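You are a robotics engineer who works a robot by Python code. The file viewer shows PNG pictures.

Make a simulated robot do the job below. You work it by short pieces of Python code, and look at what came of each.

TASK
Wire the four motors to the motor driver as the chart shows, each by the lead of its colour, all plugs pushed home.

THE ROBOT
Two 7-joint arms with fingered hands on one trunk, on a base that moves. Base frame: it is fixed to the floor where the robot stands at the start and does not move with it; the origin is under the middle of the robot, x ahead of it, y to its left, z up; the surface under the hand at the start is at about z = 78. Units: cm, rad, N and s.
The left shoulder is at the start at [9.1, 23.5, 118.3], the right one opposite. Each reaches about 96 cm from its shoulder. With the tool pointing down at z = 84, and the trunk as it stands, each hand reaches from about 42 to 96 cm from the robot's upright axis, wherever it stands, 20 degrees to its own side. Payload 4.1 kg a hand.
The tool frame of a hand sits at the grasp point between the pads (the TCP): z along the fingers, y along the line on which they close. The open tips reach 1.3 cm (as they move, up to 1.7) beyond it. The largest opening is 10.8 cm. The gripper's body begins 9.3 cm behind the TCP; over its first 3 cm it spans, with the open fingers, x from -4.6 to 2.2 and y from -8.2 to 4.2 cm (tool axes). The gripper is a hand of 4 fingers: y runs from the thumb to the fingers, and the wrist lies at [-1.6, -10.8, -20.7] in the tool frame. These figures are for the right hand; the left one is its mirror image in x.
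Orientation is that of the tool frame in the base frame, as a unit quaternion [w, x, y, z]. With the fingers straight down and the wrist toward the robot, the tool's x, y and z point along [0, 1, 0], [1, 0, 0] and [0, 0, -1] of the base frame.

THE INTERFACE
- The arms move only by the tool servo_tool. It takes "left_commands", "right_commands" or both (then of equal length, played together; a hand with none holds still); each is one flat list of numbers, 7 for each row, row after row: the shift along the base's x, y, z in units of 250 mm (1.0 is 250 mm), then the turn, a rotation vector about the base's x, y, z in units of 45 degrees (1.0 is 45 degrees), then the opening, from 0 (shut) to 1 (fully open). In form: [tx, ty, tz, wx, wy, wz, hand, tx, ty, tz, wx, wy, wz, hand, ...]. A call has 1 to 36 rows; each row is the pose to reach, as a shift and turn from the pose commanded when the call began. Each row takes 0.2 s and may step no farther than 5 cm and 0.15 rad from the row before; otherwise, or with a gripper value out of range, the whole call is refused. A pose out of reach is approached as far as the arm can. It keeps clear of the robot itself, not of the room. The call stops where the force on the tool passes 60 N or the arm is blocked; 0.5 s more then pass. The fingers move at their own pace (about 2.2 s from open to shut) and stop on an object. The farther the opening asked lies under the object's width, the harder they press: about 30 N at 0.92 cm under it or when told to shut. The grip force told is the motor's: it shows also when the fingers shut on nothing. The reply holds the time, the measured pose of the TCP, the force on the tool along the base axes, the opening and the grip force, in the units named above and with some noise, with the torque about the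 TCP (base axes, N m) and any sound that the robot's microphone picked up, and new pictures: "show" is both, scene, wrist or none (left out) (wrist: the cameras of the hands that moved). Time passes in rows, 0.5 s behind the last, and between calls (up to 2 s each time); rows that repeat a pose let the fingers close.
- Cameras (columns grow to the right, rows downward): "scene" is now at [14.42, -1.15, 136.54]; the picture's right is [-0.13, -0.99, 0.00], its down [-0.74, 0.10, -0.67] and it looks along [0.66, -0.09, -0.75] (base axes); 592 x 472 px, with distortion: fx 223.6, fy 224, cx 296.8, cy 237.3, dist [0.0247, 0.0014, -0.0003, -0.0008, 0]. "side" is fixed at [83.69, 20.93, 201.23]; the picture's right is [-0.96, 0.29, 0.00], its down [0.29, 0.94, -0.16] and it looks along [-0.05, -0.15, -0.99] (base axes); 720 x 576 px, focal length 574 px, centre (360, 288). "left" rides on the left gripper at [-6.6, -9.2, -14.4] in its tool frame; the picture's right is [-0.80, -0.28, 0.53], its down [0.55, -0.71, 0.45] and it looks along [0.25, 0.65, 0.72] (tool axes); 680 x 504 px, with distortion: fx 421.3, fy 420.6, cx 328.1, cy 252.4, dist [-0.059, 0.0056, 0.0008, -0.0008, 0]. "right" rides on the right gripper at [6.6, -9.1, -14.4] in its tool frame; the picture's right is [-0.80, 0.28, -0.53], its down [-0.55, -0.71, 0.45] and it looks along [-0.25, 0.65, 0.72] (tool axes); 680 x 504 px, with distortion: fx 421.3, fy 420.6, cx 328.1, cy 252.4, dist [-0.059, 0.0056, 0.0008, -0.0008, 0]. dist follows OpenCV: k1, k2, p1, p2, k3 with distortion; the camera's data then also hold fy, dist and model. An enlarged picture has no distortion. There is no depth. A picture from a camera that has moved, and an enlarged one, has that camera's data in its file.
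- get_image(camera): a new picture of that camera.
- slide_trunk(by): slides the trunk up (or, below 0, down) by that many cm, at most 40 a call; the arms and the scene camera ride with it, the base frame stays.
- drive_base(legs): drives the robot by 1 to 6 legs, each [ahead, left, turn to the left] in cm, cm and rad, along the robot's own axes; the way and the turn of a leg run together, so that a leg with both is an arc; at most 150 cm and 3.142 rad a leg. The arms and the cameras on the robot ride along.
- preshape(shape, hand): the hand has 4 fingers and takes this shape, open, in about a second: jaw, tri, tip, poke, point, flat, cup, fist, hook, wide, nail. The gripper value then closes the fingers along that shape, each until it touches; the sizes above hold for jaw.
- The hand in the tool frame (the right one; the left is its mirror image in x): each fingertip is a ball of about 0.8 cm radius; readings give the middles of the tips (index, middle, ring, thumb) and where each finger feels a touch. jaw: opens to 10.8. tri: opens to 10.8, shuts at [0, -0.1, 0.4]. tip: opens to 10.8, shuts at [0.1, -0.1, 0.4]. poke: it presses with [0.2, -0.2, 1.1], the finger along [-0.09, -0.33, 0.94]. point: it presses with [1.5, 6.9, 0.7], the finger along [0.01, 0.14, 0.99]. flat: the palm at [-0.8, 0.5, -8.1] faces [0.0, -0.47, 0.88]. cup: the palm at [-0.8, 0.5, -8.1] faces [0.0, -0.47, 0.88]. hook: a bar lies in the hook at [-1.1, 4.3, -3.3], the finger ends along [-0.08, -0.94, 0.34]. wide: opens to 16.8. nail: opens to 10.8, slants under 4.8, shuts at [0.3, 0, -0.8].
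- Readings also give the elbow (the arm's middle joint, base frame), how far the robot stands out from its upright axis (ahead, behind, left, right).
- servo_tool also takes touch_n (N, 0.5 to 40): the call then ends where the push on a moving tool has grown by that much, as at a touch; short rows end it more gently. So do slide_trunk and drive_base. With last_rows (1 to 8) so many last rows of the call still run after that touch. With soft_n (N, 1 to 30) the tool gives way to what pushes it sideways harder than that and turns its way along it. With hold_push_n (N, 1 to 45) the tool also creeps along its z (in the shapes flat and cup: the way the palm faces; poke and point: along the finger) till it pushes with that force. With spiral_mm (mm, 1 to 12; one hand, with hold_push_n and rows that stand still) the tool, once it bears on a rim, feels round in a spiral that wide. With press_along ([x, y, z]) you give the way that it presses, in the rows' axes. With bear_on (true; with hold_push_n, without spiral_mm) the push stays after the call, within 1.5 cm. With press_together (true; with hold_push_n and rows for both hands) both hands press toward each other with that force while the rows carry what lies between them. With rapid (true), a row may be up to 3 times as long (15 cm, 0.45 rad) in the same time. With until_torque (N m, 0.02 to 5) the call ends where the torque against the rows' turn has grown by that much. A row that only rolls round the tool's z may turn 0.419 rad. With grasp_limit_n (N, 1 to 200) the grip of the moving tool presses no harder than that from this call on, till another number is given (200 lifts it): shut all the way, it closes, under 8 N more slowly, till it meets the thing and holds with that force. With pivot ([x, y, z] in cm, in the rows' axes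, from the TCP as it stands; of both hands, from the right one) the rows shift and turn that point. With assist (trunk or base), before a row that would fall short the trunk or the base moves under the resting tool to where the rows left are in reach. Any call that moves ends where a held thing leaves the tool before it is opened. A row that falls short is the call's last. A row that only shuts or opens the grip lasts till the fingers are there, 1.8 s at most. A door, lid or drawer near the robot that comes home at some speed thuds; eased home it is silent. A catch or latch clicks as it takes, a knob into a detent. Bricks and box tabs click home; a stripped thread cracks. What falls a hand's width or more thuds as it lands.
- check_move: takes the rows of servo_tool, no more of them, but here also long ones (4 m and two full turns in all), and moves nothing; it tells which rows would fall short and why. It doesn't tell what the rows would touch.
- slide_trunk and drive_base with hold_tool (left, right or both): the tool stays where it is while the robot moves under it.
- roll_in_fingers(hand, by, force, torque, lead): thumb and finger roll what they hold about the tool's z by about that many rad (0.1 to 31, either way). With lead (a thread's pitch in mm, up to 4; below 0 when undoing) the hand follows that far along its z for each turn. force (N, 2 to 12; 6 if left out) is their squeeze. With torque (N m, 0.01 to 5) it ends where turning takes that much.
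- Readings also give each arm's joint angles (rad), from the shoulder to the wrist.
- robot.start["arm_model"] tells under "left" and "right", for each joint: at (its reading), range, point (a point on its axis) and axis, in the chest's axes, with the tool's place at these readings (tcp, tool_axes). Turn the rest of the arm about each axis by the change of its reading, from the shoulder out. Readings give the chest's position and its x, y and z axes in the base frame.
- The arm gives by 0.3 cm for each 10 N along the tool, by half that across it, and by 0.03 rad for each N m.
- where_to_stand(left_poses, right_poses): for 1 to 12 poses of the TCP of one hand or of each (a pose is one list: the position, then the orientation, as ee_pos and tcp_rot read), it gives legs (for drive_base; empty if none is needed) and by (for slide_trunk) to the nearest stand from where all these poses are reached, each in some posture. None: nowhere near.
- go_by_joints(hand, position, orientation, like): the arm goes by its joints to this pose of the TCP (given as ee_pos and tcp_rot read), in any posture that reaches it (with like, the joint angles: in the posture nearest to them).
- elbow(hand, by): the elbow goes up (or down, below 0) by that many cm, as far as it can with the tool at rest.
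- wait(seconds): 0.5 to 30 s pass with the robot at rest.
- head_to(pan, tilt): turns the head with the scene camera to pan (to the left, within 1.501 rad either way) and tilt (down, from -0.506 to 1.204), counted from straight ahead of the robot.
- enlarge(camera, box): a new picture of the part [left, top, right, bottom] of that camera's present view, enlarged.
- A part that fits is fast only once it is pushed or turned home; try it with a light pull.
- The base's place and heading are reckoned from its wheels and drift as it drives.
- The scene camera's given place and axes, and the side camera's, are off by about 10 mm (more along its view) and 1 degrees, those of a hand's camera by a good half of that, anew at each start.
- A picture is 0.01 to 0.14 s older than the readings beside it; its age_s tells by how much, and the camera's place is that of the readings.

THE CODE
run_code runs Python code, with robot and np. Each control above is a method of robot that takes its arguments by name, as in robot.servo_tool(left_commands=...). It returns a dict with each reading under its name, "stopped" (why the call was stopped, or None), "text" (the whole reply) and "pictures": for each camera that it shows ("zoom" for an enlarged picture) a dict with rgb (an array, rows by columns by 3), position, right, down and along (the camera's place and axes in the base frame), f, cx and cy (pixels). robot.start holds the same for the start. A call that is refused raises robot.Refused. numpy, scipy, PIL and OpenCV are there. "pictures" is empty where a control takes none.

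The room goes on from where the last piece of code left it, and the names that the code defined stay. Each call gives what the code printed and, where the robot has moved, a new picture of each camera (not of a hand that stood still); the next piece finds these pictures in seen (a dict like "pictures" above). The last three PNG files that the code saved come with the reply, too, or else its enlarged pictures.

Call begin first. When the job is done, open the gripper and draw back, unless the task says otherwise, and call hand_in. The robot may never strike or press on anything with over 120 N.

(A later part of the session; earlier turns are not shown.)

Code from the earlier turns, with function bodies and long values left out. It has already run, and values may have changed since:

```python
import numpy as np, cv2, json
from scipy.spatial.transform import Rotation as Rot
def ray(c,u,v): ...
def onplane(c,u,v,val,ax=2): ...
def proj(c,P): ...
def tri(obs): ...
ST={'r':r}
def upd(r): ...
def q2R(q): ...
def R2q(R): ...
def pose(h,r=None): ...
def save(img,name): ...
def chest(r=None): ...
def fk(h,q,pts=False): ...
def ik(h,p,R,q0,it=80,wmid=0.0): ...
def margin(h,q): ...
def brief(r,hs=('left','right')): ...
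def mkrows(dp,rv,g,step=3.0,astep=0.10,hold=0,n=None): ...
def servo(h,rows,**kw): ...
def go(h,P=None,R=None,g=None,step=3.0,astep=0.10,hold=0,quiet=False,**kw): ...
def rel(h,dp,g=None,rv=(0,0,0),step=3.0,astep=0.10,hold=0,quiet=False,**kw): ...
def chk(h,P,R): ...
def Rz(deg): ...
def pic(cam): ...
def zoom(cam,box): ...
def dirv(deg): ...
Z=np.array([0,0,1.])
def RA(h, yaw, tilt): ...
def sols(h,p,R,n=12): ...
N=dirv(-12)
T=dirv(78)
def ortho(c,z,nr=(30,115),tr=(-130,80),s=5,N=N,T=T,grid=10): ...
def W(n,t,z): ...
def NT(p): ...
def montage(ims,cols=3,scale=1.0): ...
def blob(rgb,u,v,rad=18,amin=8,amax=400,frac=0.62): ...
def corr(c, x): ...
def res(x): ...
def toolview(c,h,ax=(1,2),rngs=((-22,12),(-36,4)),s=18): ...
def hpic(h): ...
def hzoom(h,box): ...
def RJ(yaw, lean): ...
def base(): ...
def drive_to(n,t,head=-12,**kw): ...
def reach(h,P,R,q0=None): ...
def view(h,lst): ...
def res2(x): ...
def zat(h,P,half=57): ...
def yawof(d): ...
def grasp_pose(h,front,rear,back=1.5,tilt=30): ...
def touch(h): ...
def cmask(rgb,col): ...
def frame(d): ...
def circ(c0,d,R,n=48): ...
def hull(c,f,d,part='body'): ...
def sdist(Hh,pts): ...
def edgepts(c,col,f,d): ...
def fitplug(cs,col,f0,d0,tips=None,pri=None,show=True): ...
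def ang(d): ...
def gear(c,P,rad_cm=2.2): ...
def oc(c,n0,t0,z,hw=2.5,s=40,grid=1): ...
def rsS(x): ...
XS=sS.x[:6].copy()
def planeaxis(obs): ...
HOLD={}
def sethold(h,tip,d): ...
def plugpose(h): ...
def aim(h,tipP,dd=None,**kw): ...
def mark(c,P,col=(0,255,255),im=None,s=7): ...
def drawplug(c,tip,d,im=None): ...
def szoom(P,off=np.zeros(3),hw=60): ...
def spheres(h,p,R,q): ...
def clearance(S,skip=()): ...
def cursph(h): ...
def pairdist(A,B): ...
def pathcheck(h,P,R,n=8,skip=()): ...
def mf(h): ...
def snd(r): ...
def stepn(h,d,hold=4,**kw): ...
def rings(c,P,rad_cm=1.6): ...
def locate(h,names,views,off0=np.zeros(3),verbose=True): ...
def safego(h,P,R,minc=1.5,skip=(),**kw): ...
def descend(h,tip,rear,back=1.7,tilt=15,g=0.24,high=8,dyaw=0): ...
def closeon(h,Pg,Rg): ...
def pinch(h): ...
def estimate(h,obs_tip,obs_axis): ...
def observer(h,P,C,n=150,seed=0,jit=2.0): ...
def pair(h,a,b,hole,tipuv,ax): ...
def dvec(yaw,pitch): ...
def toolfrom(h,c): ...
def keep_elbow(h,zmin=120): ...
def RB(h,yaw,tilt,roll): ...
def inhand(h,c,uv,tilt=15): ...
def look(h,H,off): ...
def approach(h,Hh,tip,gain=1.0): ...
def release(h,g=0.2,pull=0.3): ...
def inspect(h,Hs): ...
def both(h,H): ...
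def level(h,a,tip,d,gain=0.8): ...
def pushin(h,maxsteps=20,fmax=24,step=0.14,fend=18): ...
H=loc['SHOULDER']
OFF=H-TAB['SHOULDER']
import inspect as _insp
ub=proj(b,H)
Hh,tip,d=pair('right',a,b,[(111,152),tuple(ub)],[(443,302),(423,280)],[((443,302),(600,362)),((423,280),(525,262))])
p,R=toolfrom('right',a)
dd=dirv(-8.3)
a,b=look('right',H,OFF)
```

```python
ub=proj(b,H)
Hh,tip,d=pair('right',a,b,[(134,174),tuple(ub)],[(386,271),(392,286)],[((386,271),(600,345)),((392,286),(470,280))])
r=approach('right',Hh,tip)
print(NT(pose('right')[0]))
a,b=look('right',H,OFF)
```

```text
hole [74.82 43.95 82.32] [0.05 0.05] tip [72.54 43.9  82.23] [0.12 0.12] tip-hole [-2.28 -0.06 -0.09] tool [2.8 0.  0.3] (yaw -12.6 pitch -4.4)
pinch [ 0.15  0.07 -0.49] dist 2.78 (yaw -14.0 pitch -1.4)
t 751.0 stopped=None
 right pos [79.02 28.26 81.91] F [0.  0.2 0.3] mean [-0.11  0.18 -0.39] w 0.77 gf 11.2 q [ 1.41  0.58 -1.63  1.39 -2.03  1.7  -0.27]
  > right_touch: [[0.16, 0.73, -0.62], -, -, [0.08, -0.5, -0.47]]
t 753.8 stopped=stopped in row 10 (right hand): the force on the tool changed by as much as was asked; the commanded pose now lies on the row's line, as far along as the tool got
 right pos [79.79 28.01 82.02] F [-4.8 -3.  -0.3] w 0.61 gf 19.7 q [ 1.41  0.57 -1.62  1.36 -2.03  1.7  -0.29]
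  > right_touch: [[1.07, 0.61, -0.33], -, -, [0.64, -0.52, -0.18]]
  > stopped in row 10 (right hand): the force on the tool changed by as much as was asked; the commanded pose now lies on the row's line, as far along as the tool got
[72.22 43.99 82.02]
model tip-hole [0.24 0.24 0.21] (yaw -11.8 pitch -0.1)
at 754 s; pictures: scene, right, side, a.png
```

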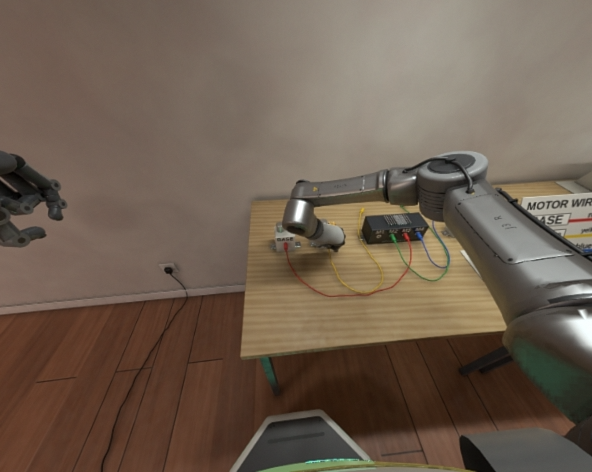

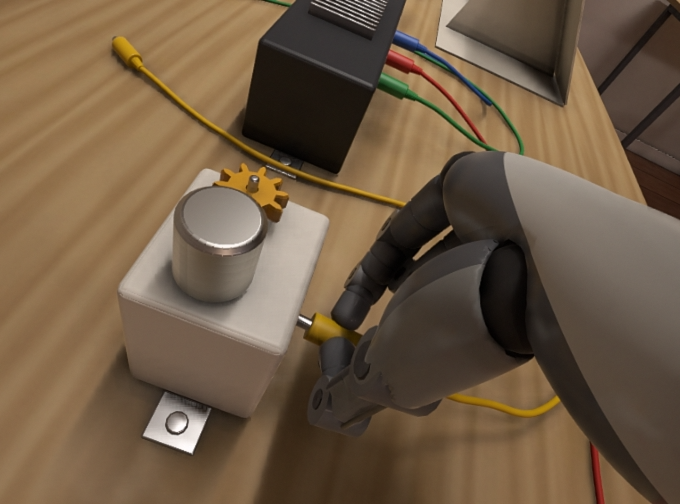

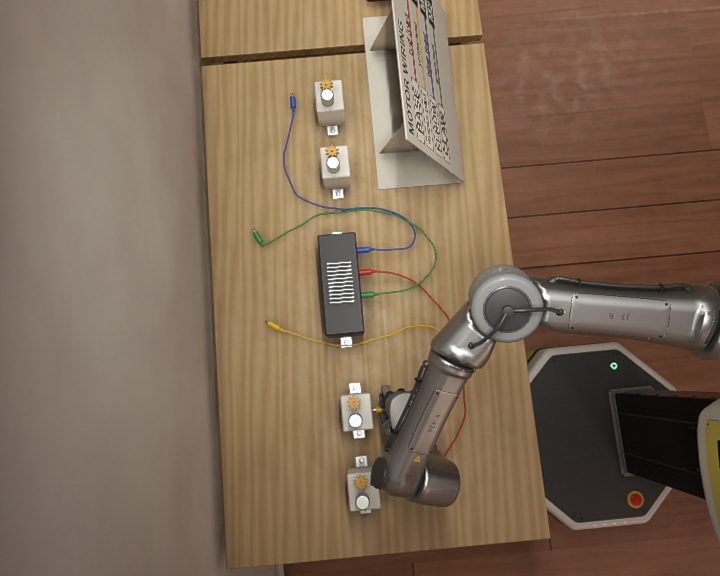

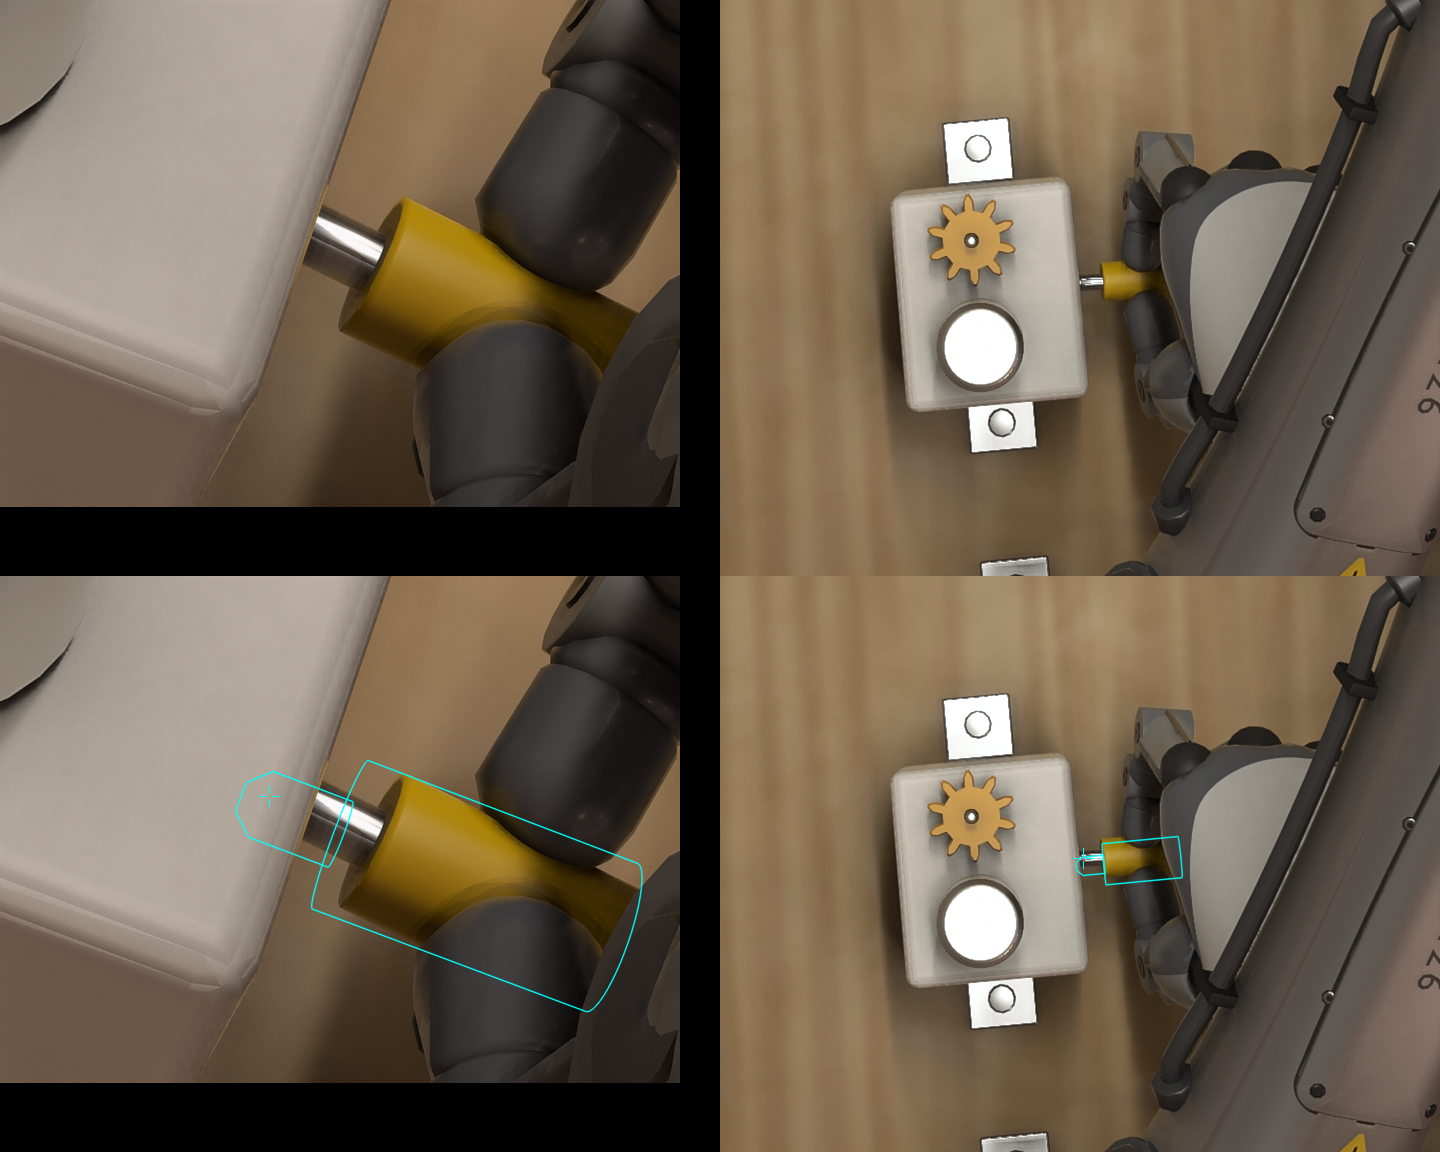

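```python
print(mf('right'),NT(pose('right')[0]))
r=stepn('right',-0.08*T)
r=stepn('right',-0.06*T)
a,b=look('right',H,OFF)
```

```text
[-1.   -1.77  0.24] [72.44 44.31 82.01]
[72.37 44.18 81.98] F [0.1  0.82 1.33] w 0.62 gf 11.0 right_touch: [[0.22, 0.74, -0.53], -, -, [-0.15, -0.61, -0.3]] []
[72.32 44.15 82.01] F [-1.1   0.76  1.26] w 0.57 gf 11.0 right_touch: [[0.17, 0.59, -0.5], -, -, [-0.14, -0.5, -0.32]] []
model tip-hole [ 0.3  -0.06  0.04] (yaw -11.9 pitch -0.1)
at 758 s; pictures: scene, side, a.png
```

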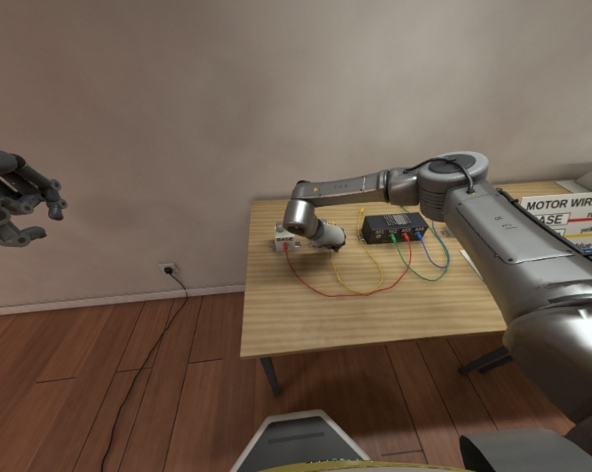

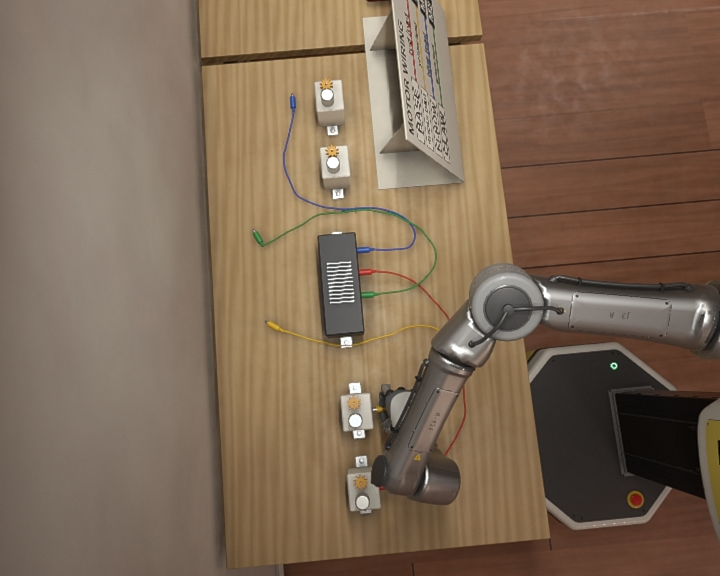

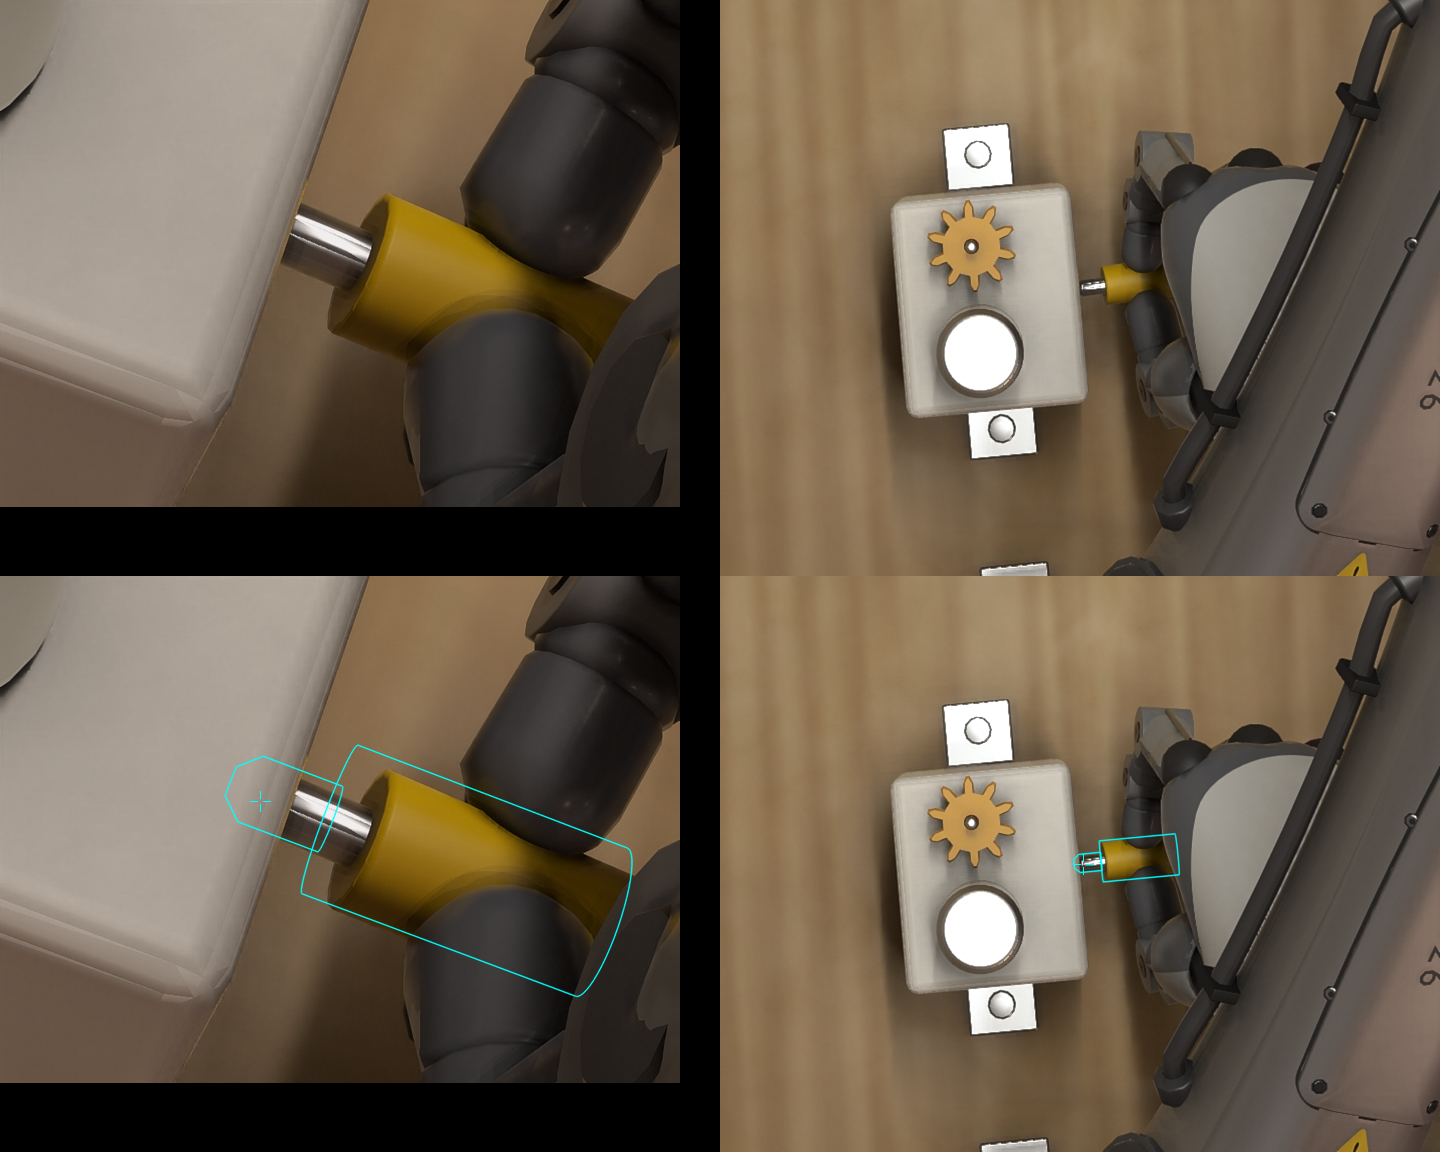

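```python
ok=pushin('right')
a,b=look('right',H,OFF)
```

```text
[72.51 44.18 81.94] F [-1.74  0.46  0.62] w 0.56 gf 25.0 right_touch: [[0.04, 0.7, -0.28], -, -, [-0.17, -0.43, -0.2]] []
[72.49 44.13 81.94] F [-2.31  1.3   0.78] w 0.52 gf 24.3 right_touch: [[0.17, 0.68, -0.31], -, -, [-0.11, -0.48, -0.13]] []
[72.63 44.09 82.08] F [-3.56  0.06  0.71] w 0.52 gf 25.6 right_touch: [[0.2, 0.62, -0.35], -, -, [-0.11, -0.57, -0.14]] []
[72.68 44.1  81.98] F [-6.05  0.43  0.74] w 0.57 gf 24.8 right_touch: [[0.1, 0.65, -0.41], -, -, [-0.06, -0.49, -0.32]] []
[73.   44.08 82.01] F [-7.89  1.25  0.54] w 0.57 gf 25.1 right_touch: [[0.07, 0.79, -0.47], -, -, [-0.16, -0.46, -0.24]] []
[73.14 44.1  81.94] F [-9.62  0.33  0.48] w 0.57 gf 25.2 right_touch: [[0.11, 0.75, -0.42], -, -, [-0.1, -0.49, -0.29]] []
[73.28 44.14 82.15] F [-8.75 -0.14  0.68] w 0.59 gf 25.0 right_touch: [[0.11, 0.69, -0.3], -, -, [0.01, -0.49, -0.25]] []
[73.32 44.16 82.16] F [-8.    0.05  0.23] w 0.59 gf 25.2 right_touch: [[0.13, 0.71, -0.35], -, -, [-0.01, -0.51, -0.3]] []
[73.47 44.19 82.15] F [-8.65  1.42  1.47] w 0.6 gf 25.0 right_touch: [[0.15, 0.63, -0.41], -, -, [-0.03, -0.47, -0.25]] ['heard: snap']
[73.44 44.24 82.06] F [-10.32  -0.32   0.95] w 0.6 gf 25.0 right_touch: [[0.06, 0.62, -0.36], -, -, [-0.13, -0.48, -0.29]] []
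[73.49 44.25 82.1 ] F [-13.65   0.66   1.3 ] w 0.6 gf 25.5 right_touch: [[0.09, 0.71, -0.41], -, -, [-0.19, -0.54, -0.36]] []
[73.51 44.29 82.2 ] F [-16.93   0.28  -0.04] w 0.61 gf 25.0 right_touch: [[0.15, 0.65, -0.54], -, -, [-0.1, -0.57, -0.29]] []
[73.58 44.28 82.11] F [-18.4    0.15   0.3 ] w 0.59 gf 24.6 right_touch: [[-0.03, 0.59, -0.43], -, -, [-0.09, -0.57, -0.33]] []
snapped True travel 1.26
model tip-hole [1.48 0.08 0.19] (yaw -12.0 pitch -0.4)
at 771 s; pictures: scene, right, side, a.png
```

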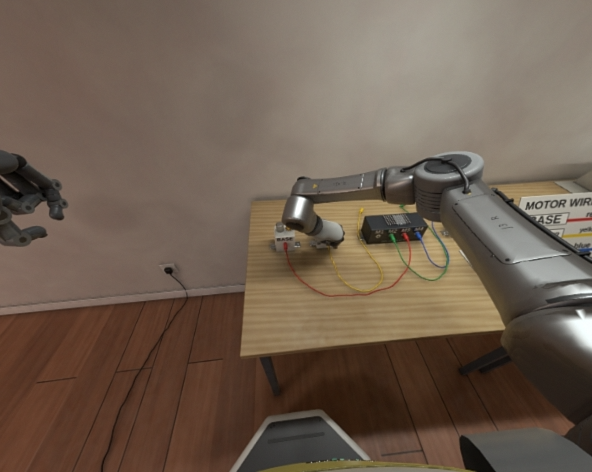

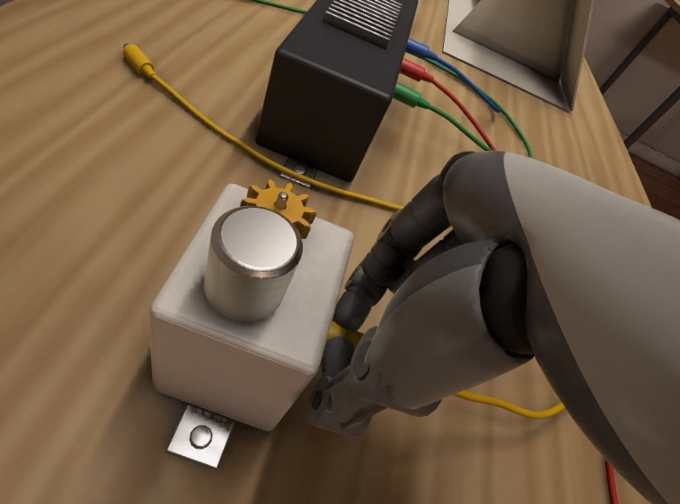

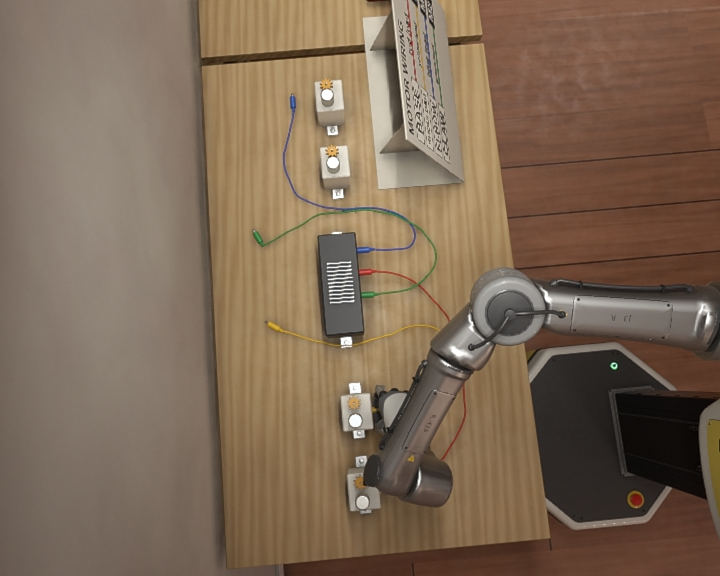

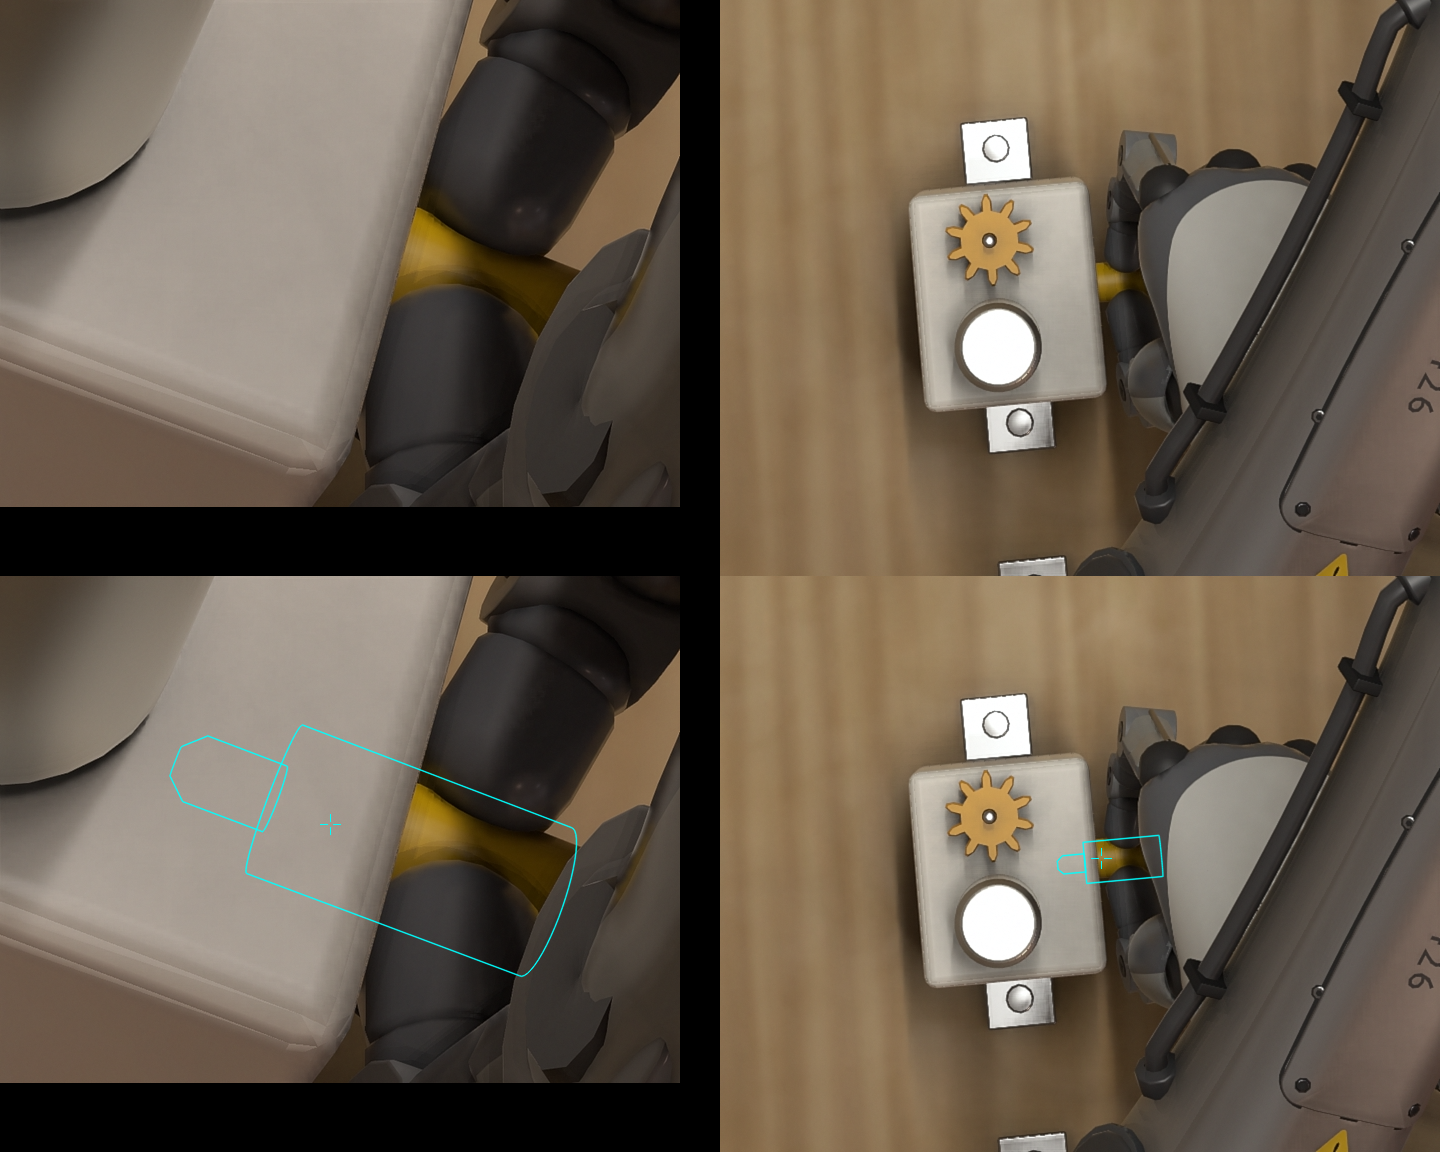

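```python
release('right',g=0.2)
inspect('right',[H])
```

```text
[73.58 44.28 82.11] F [-14.64   0.65   0.  ] w 0.58 gf 25.1 right_touch: [[-0.05, 0.58, -0.44], -, -, [0.01, -0.49, -0.23]] []
[73.57 44.26 82.12] F [-8.65  0.71 -0.12] w 0.53 gf 25.2 right_touch: [[0.01, 0.54, -0.42], -, -, [-0.08, -0.5, -0.3]] []
[73.56 44.26 82.13] F [-3.52  0.91  0.12] w 0.52 gf 24.8 right_touch: [[0.0, 0.59, -0.3], -, -, [0.02, -0.52, -0.29]] []
[73.6  44.19 82.27] F [-1.86 -0.73  0.51] w 0.53 gf 20.0 right_touch: [[-0.01, 0.65, -0.27], -, -, [-0.01, -0.42, -0.27]] []
[73.59 44.19 82.27] F [ 0.17  0.4  -0.15] w 0.61 gf 10.7 right_touch: [[0.08, 0.62, -0.48], -, -, [0.01, -0.51, -0.3]] []
[]
at 785 s; pictures: scene, right, side, a.png
```

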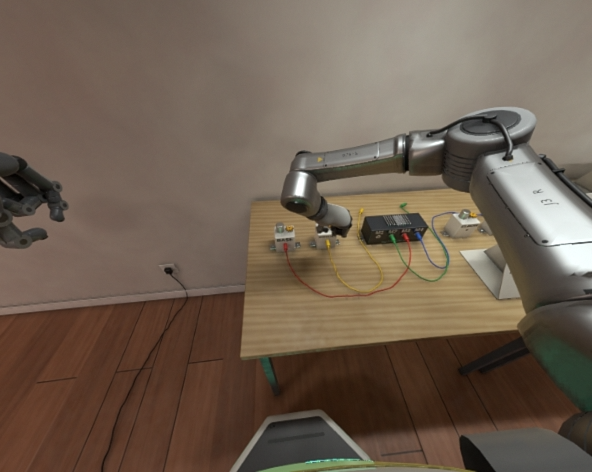

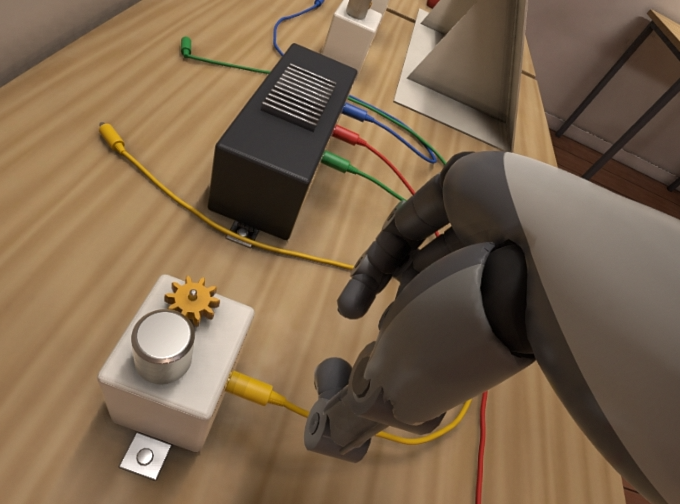

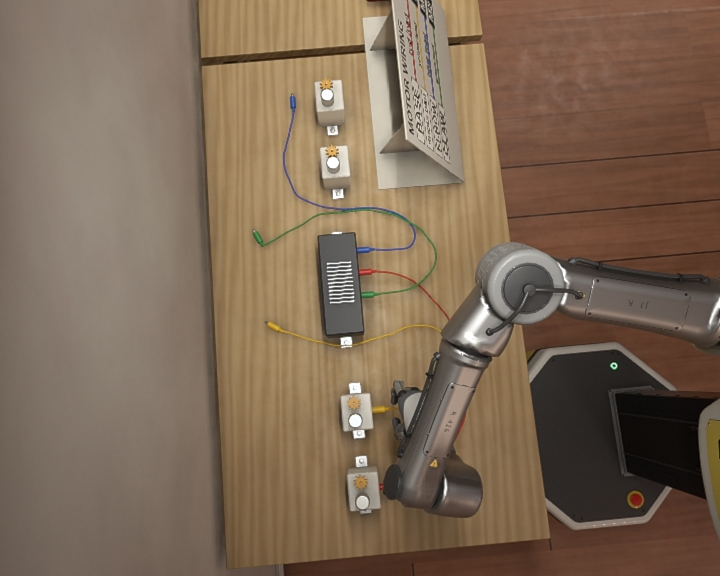

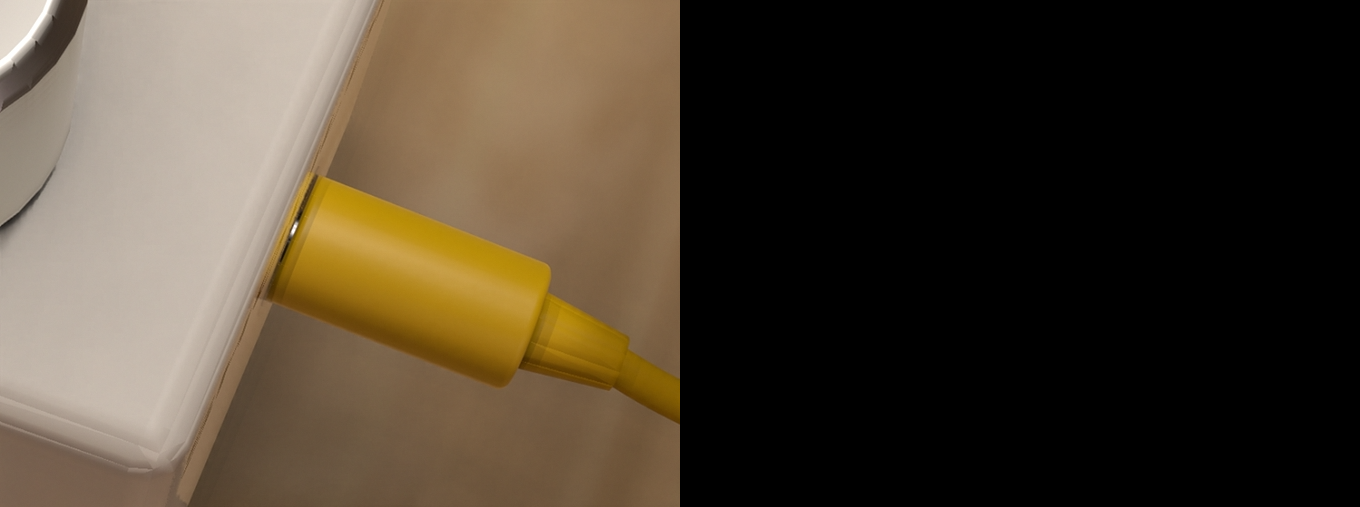

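```python
r=safego('right',W(55,38,118),None,step=2.5,quiet=True)
def chest_at(n,t,head):
    p,a=base();c,C=chest();Rr=Rz_(np.radians(head)-a)
    return W(n,t,0)+Rr@(c-p),Rr@C
def Rz_(a): return Rot.from_rotvec([0,0,a]).as_matrix()
def reach_at(h,P,R,n,t,head,q0=None,dz=0):
    c,C=chest_at(n,t,head);c=c+dz*Z;q,e=ik(h,C.T@(np.array(P)-c),C.T@R,ST['r'][h+'_joint angles'] if q0 is None else q0,wmid=0.1)
    return 'e %.3f q %s m %.2f elbow %s'%(e,q,margin(h,q).min(),NT(c+C@fk(h,q,True)[2][3]))
print(ST['r']['text'])
c=corr(pic('side'),XS);SD=pic('side')
save(ortho(c,78.5,nr=(40,110),tr=(-50,75),s=10),'a.png')
for st in [(13,10,-12),(13,15,-30),(13,20,-32),(13,25,-32),(13,5,-12),(10,10,-20)]:
    print(st)
    print('  pick',reach_at('left',W(91,24.5,79),RA('left',-45,15),*st))
    print('  ins ',reach_at('left',W(72,25.75,82),RB('left',-12,15,12),*st))
```

```text
t: 787.7
left_ee_pos: [67.76, 81.17, 117.84]
left_tcp_rot: [0.028, 0.777, 0.628, -0.034]
left_ft_force: [0.0, -0.7, 0.0]
left_ft_torque: [-0.02, -0.01, -0.01]
left_gripper_width: 2.09
left_grip_force: 0.0
left_shape: nail
left_fingertips: [[-0.19, 1.88, -0.86], [0.95, -0.39, -5.16], [2.63, -0.84, -6.01], [0.09, -1.91, -0.86]]
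left_joint angles: [1.232, 2.011, -0.794, 2.243, -1.351, 1.147, -2.403]
left_elbow: [38.76, 113.89, 134.57]
right_ee_pos: [61.88, 25.75, 118.03]
right_tcp_rot: [0.016, 0.982, -0.132, 0.132]
right_ft_force: [0.1, -0.2, -0.4]
right_ft_torque: [-0.01, 0.02, -0.01]
right_gripper_width: 2.2
right_grip_force: 0.0
right_shape: nail
right_fingertips: [[0.14, 1.9, -0.7], [-0.92, -0.42, -5.1], [-2.71, -0.71, -6.01], [0.06, -1.97, -0.85]]
right_joint angles: [2.339, 1.079, -1.932, 2.03, -1.332, 1.785, -0.283]
right_elbow: [40.9, 11.33, 148.49]
right joints allow a turn about the tool's z of: [3.665, -2.269]
trunk travel left (down, up): [-69.8, 24.2]
robot x, y, heading: [19.52, 57.38, -0.212]
stands out: [52.5, 28.9, 67.6, 48.5]
chest position: [20.25, 57.53, 119.0]
chest axes: [[0.9783, -0.2073, -0.0027], [0.2073, 0.9783, -0.0011], [0.0028, 0.0005, 1.0]]
head pan, tilt: [-0.098, 0.801]
(13, 10, -12)
  pick e 0.000 q [ 1.45  0.48 -1.78  1.01 -2.1   1.11 -0.95] m 0.76 elbow [ 60.07  39.18 116.93]
  ins  e 0.000 q [ 1.52  0.7  -1.81  1.65 -1.89  1.41 -0.11] m 0.60 elbow [ 58.64  45.96 122.02]
(13, 15, -30)
  pick e 0.000 q [ 1.35  0.86 -1.73  1.32 -2.18  1.25 -0.74] m 0.68 elbow [ 66.58  42.86 118.22]
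  ins  e 0.000 q [ 1.39  1.   -1.75  1.86 -1.92  1.49  0.09] m 0.52 elbow [ 65.44  47.22 121.29]
(13, 20, -32)
  pick e 0.000 q [ 1.38  0.8  -1.76  1.28 -2.14  1.27 -0.69] m 0.72 elbow [ 67.9   43.42 118.33]
  ins  e 0.000 q [ 1.43  0.91 -1.78  1.81 -1.86  1.49  0.15] m 0.52 elbow [ 67.41  46.89 121.62]
(13, 25, -32)
  pick e 0.000 q [ 1.42  0.68 -1.79  1.18 -2.08  1.27 -0.69] m 0.73 elbow [ 68.12  43.66 118.13]
  ins  e 0.000 q [ 1.49  0.78 -1.82  1.72 -1.79  1.47  0.18] m 0.54 elbow [ 68.12  46.59 121.95]
(13, 5, -12)
  pick e 0.000 q [ 1.42  0.59 -1.75  1.07 -2.14  1.09 -0.98] m 0.72 elbow [ 59.27  38.27 117.07]
  ins  e 0.000 q [ 1.46  0.82 -1.77  1.7  -1.95  1.41 -0.17] m 0.60 elbow [ 56.67  45.74 121.58]
(10, 10, -20)
  pick e 0.000 q [ 1.39  0.65 -1.74  1.04 -2.12  1.11 -0.95] m 0.74 elbow [ 60.05  39.14 116.96]
  ins  e 0.000 q [ 1.44  0.87 -1.75  1.68 -1.92  1.43 -0.13] m 0.58 elbow [ 58.19  46.29 121.4 ]
at 788 s; pictures: scene, right, side, a.png
```

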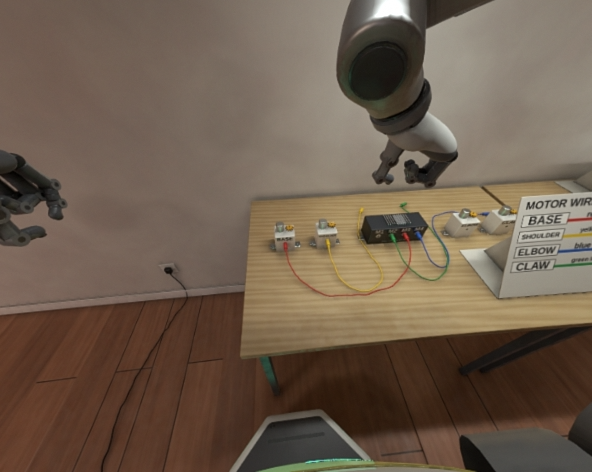

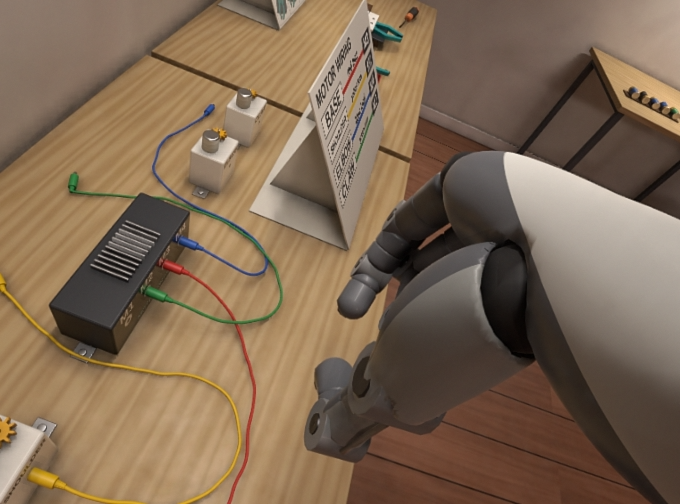

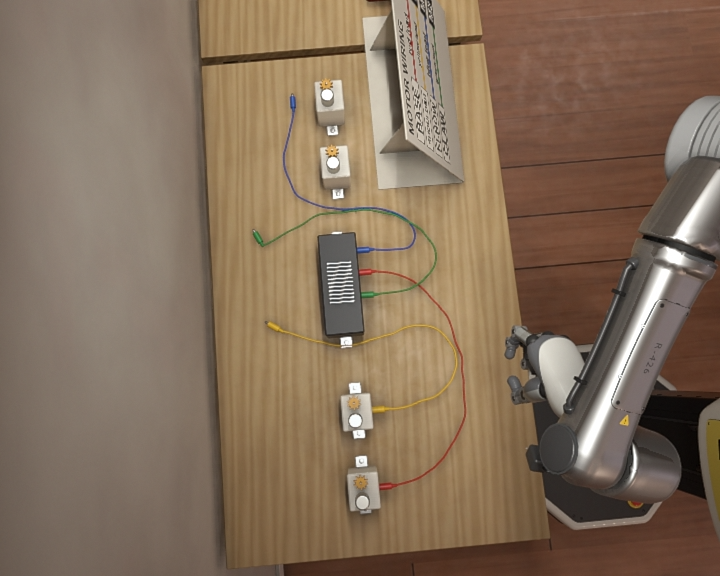

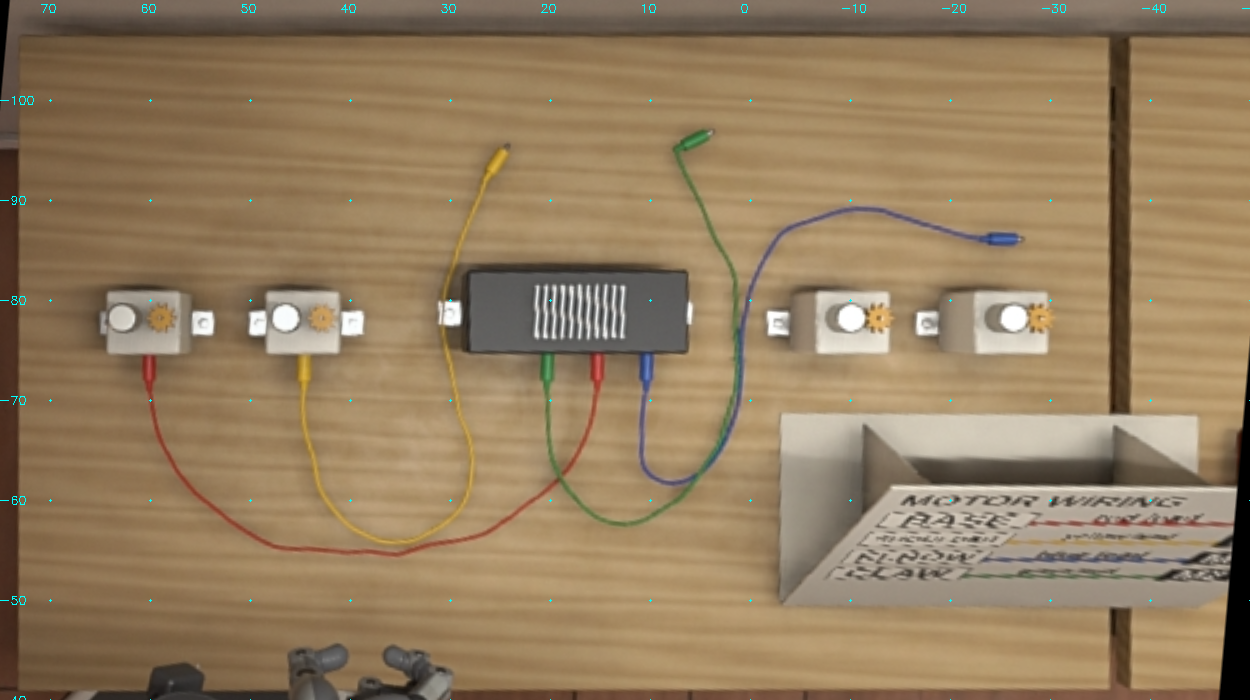

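```python
r=safego('right',W(47,28,122),None,step=2.5,quiet=True)
r=drive_to(11,10,-12)
print(pathcheck('left',W(75,30,108),RA('left',-35,15)))
r=safego('left',W(75,30,108),RA('left',-35,15),step=2.5,g=0.24)
keep_elbow('left',125)
Pp=W(94,25.0,78.7)
r=safego('left',Pp+7.5*Z-0.5*dirv(-47),RA('left',-47,15),step=2,hold=3,touch_n=6)
keep_elbow('left',120)
a=zat('left',Pp,70);save(a['rgb'],'a.png')
```

```text
base [11.96 10.02  0.  ] -11.688339020668794 None
{'table': 29.03, 'row': 18.08, 'wall': 29.65, 'chart': 28.32, 'arm': 28.23, 'margin': 0.0, '-err': -0.0}
t 796.5 stopped=None
 left pos [ 79.94  13.56 108.06] F [-0.5  0.   0.1] w 2.56 gf 0.0 q [ 1.64  0.98 -1.31  1.77 -1.98  1.84 -0.84]
  err 0.40 cm 0.005 rad
elbow [ 52.23  53.61 130.53] [ 1.64  0.98 -1.31  1.77 -1.98  1.84 -0.84]
t 808.8 stopped=None
 left pos [96.67  5.61 85.95] F [0.2 1.7 0.5] mean [ 0.12 -0.16 -0.34] w 2.56 gf 0.0 q [ 1.42  0.56 -1.47  0.98 -2.21  1.23 -1.2 ]
  err 0.44 cm 0.006 rad
elbow [ 58.12  40.62 119.82] [ 1.49  0.55 -1.64  0.97 -2.08  1.16 -1.15]
at 810 s; pictures: scene, right, left, side, a.png
```

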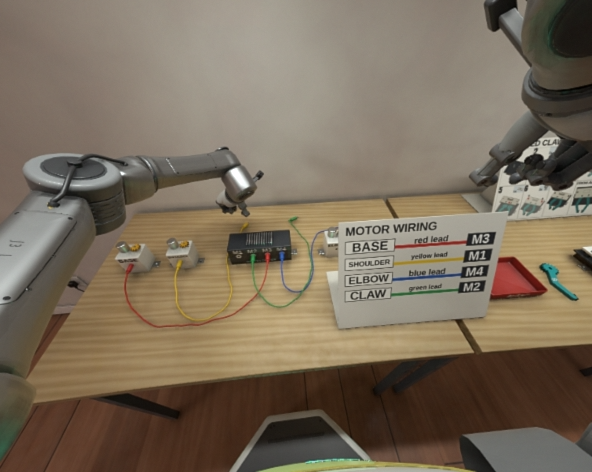

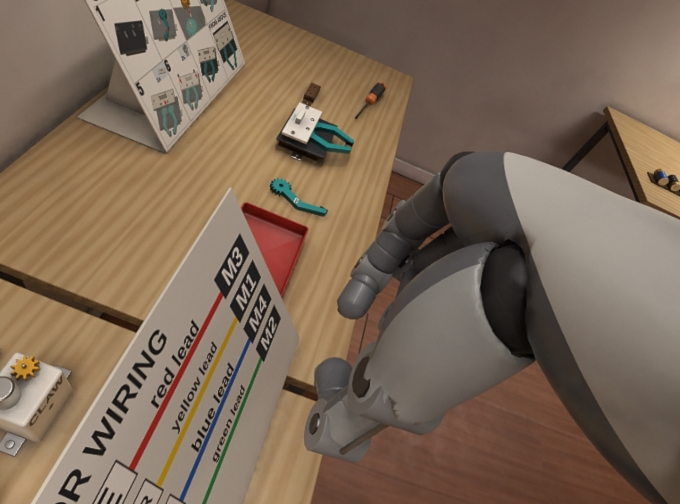

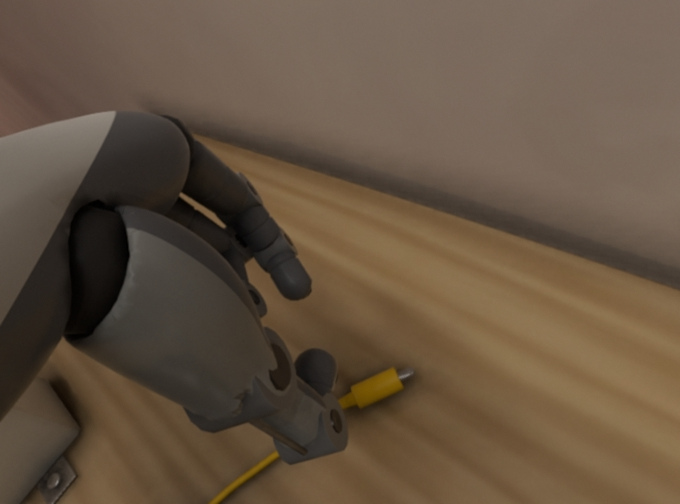

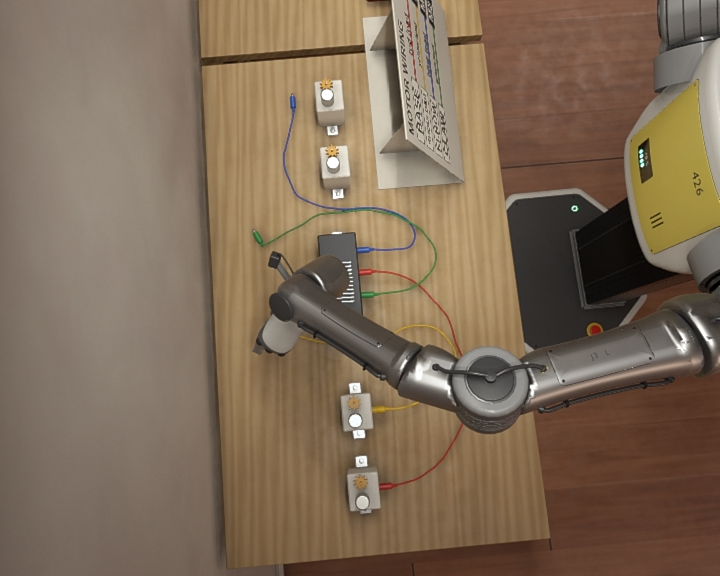

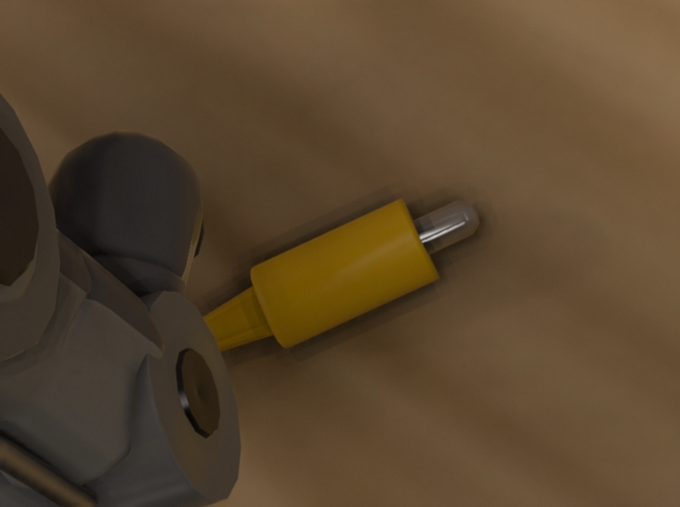

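```python
tip=onplane(a,479,213,78.7);rear=onplane(a,266,308,78.7)
print(NT(tip),NT(rear),np.linalg.norm(tip-rear),yawof(tip-rear))
G_=descend('left',tip,rear,high=5)
upd(robot.wait(seconds=0.5))
d=(tip-rear)/np.linalg.norm(tip-rear)
b=zat('left',tip-1.5*d,60);save(montage([b['rgb'],drawplug(b,tip,d)],2),'a.png')
print(clearance(cursph('left')))
```

```text
[95.61 23.42 78.7 ] [92.68 25.45 78.7 ] 3.570801607468041 -46.62117692029372
{'table': np.float64(1.4911714917418721), 'row': np.float64(0.9587350637654461), 'wall': np.float64(10.408099080208785), 'chart': np.float64(21.24834178363414)}
at 814 s; pictures: scene, left, side, a.png
```

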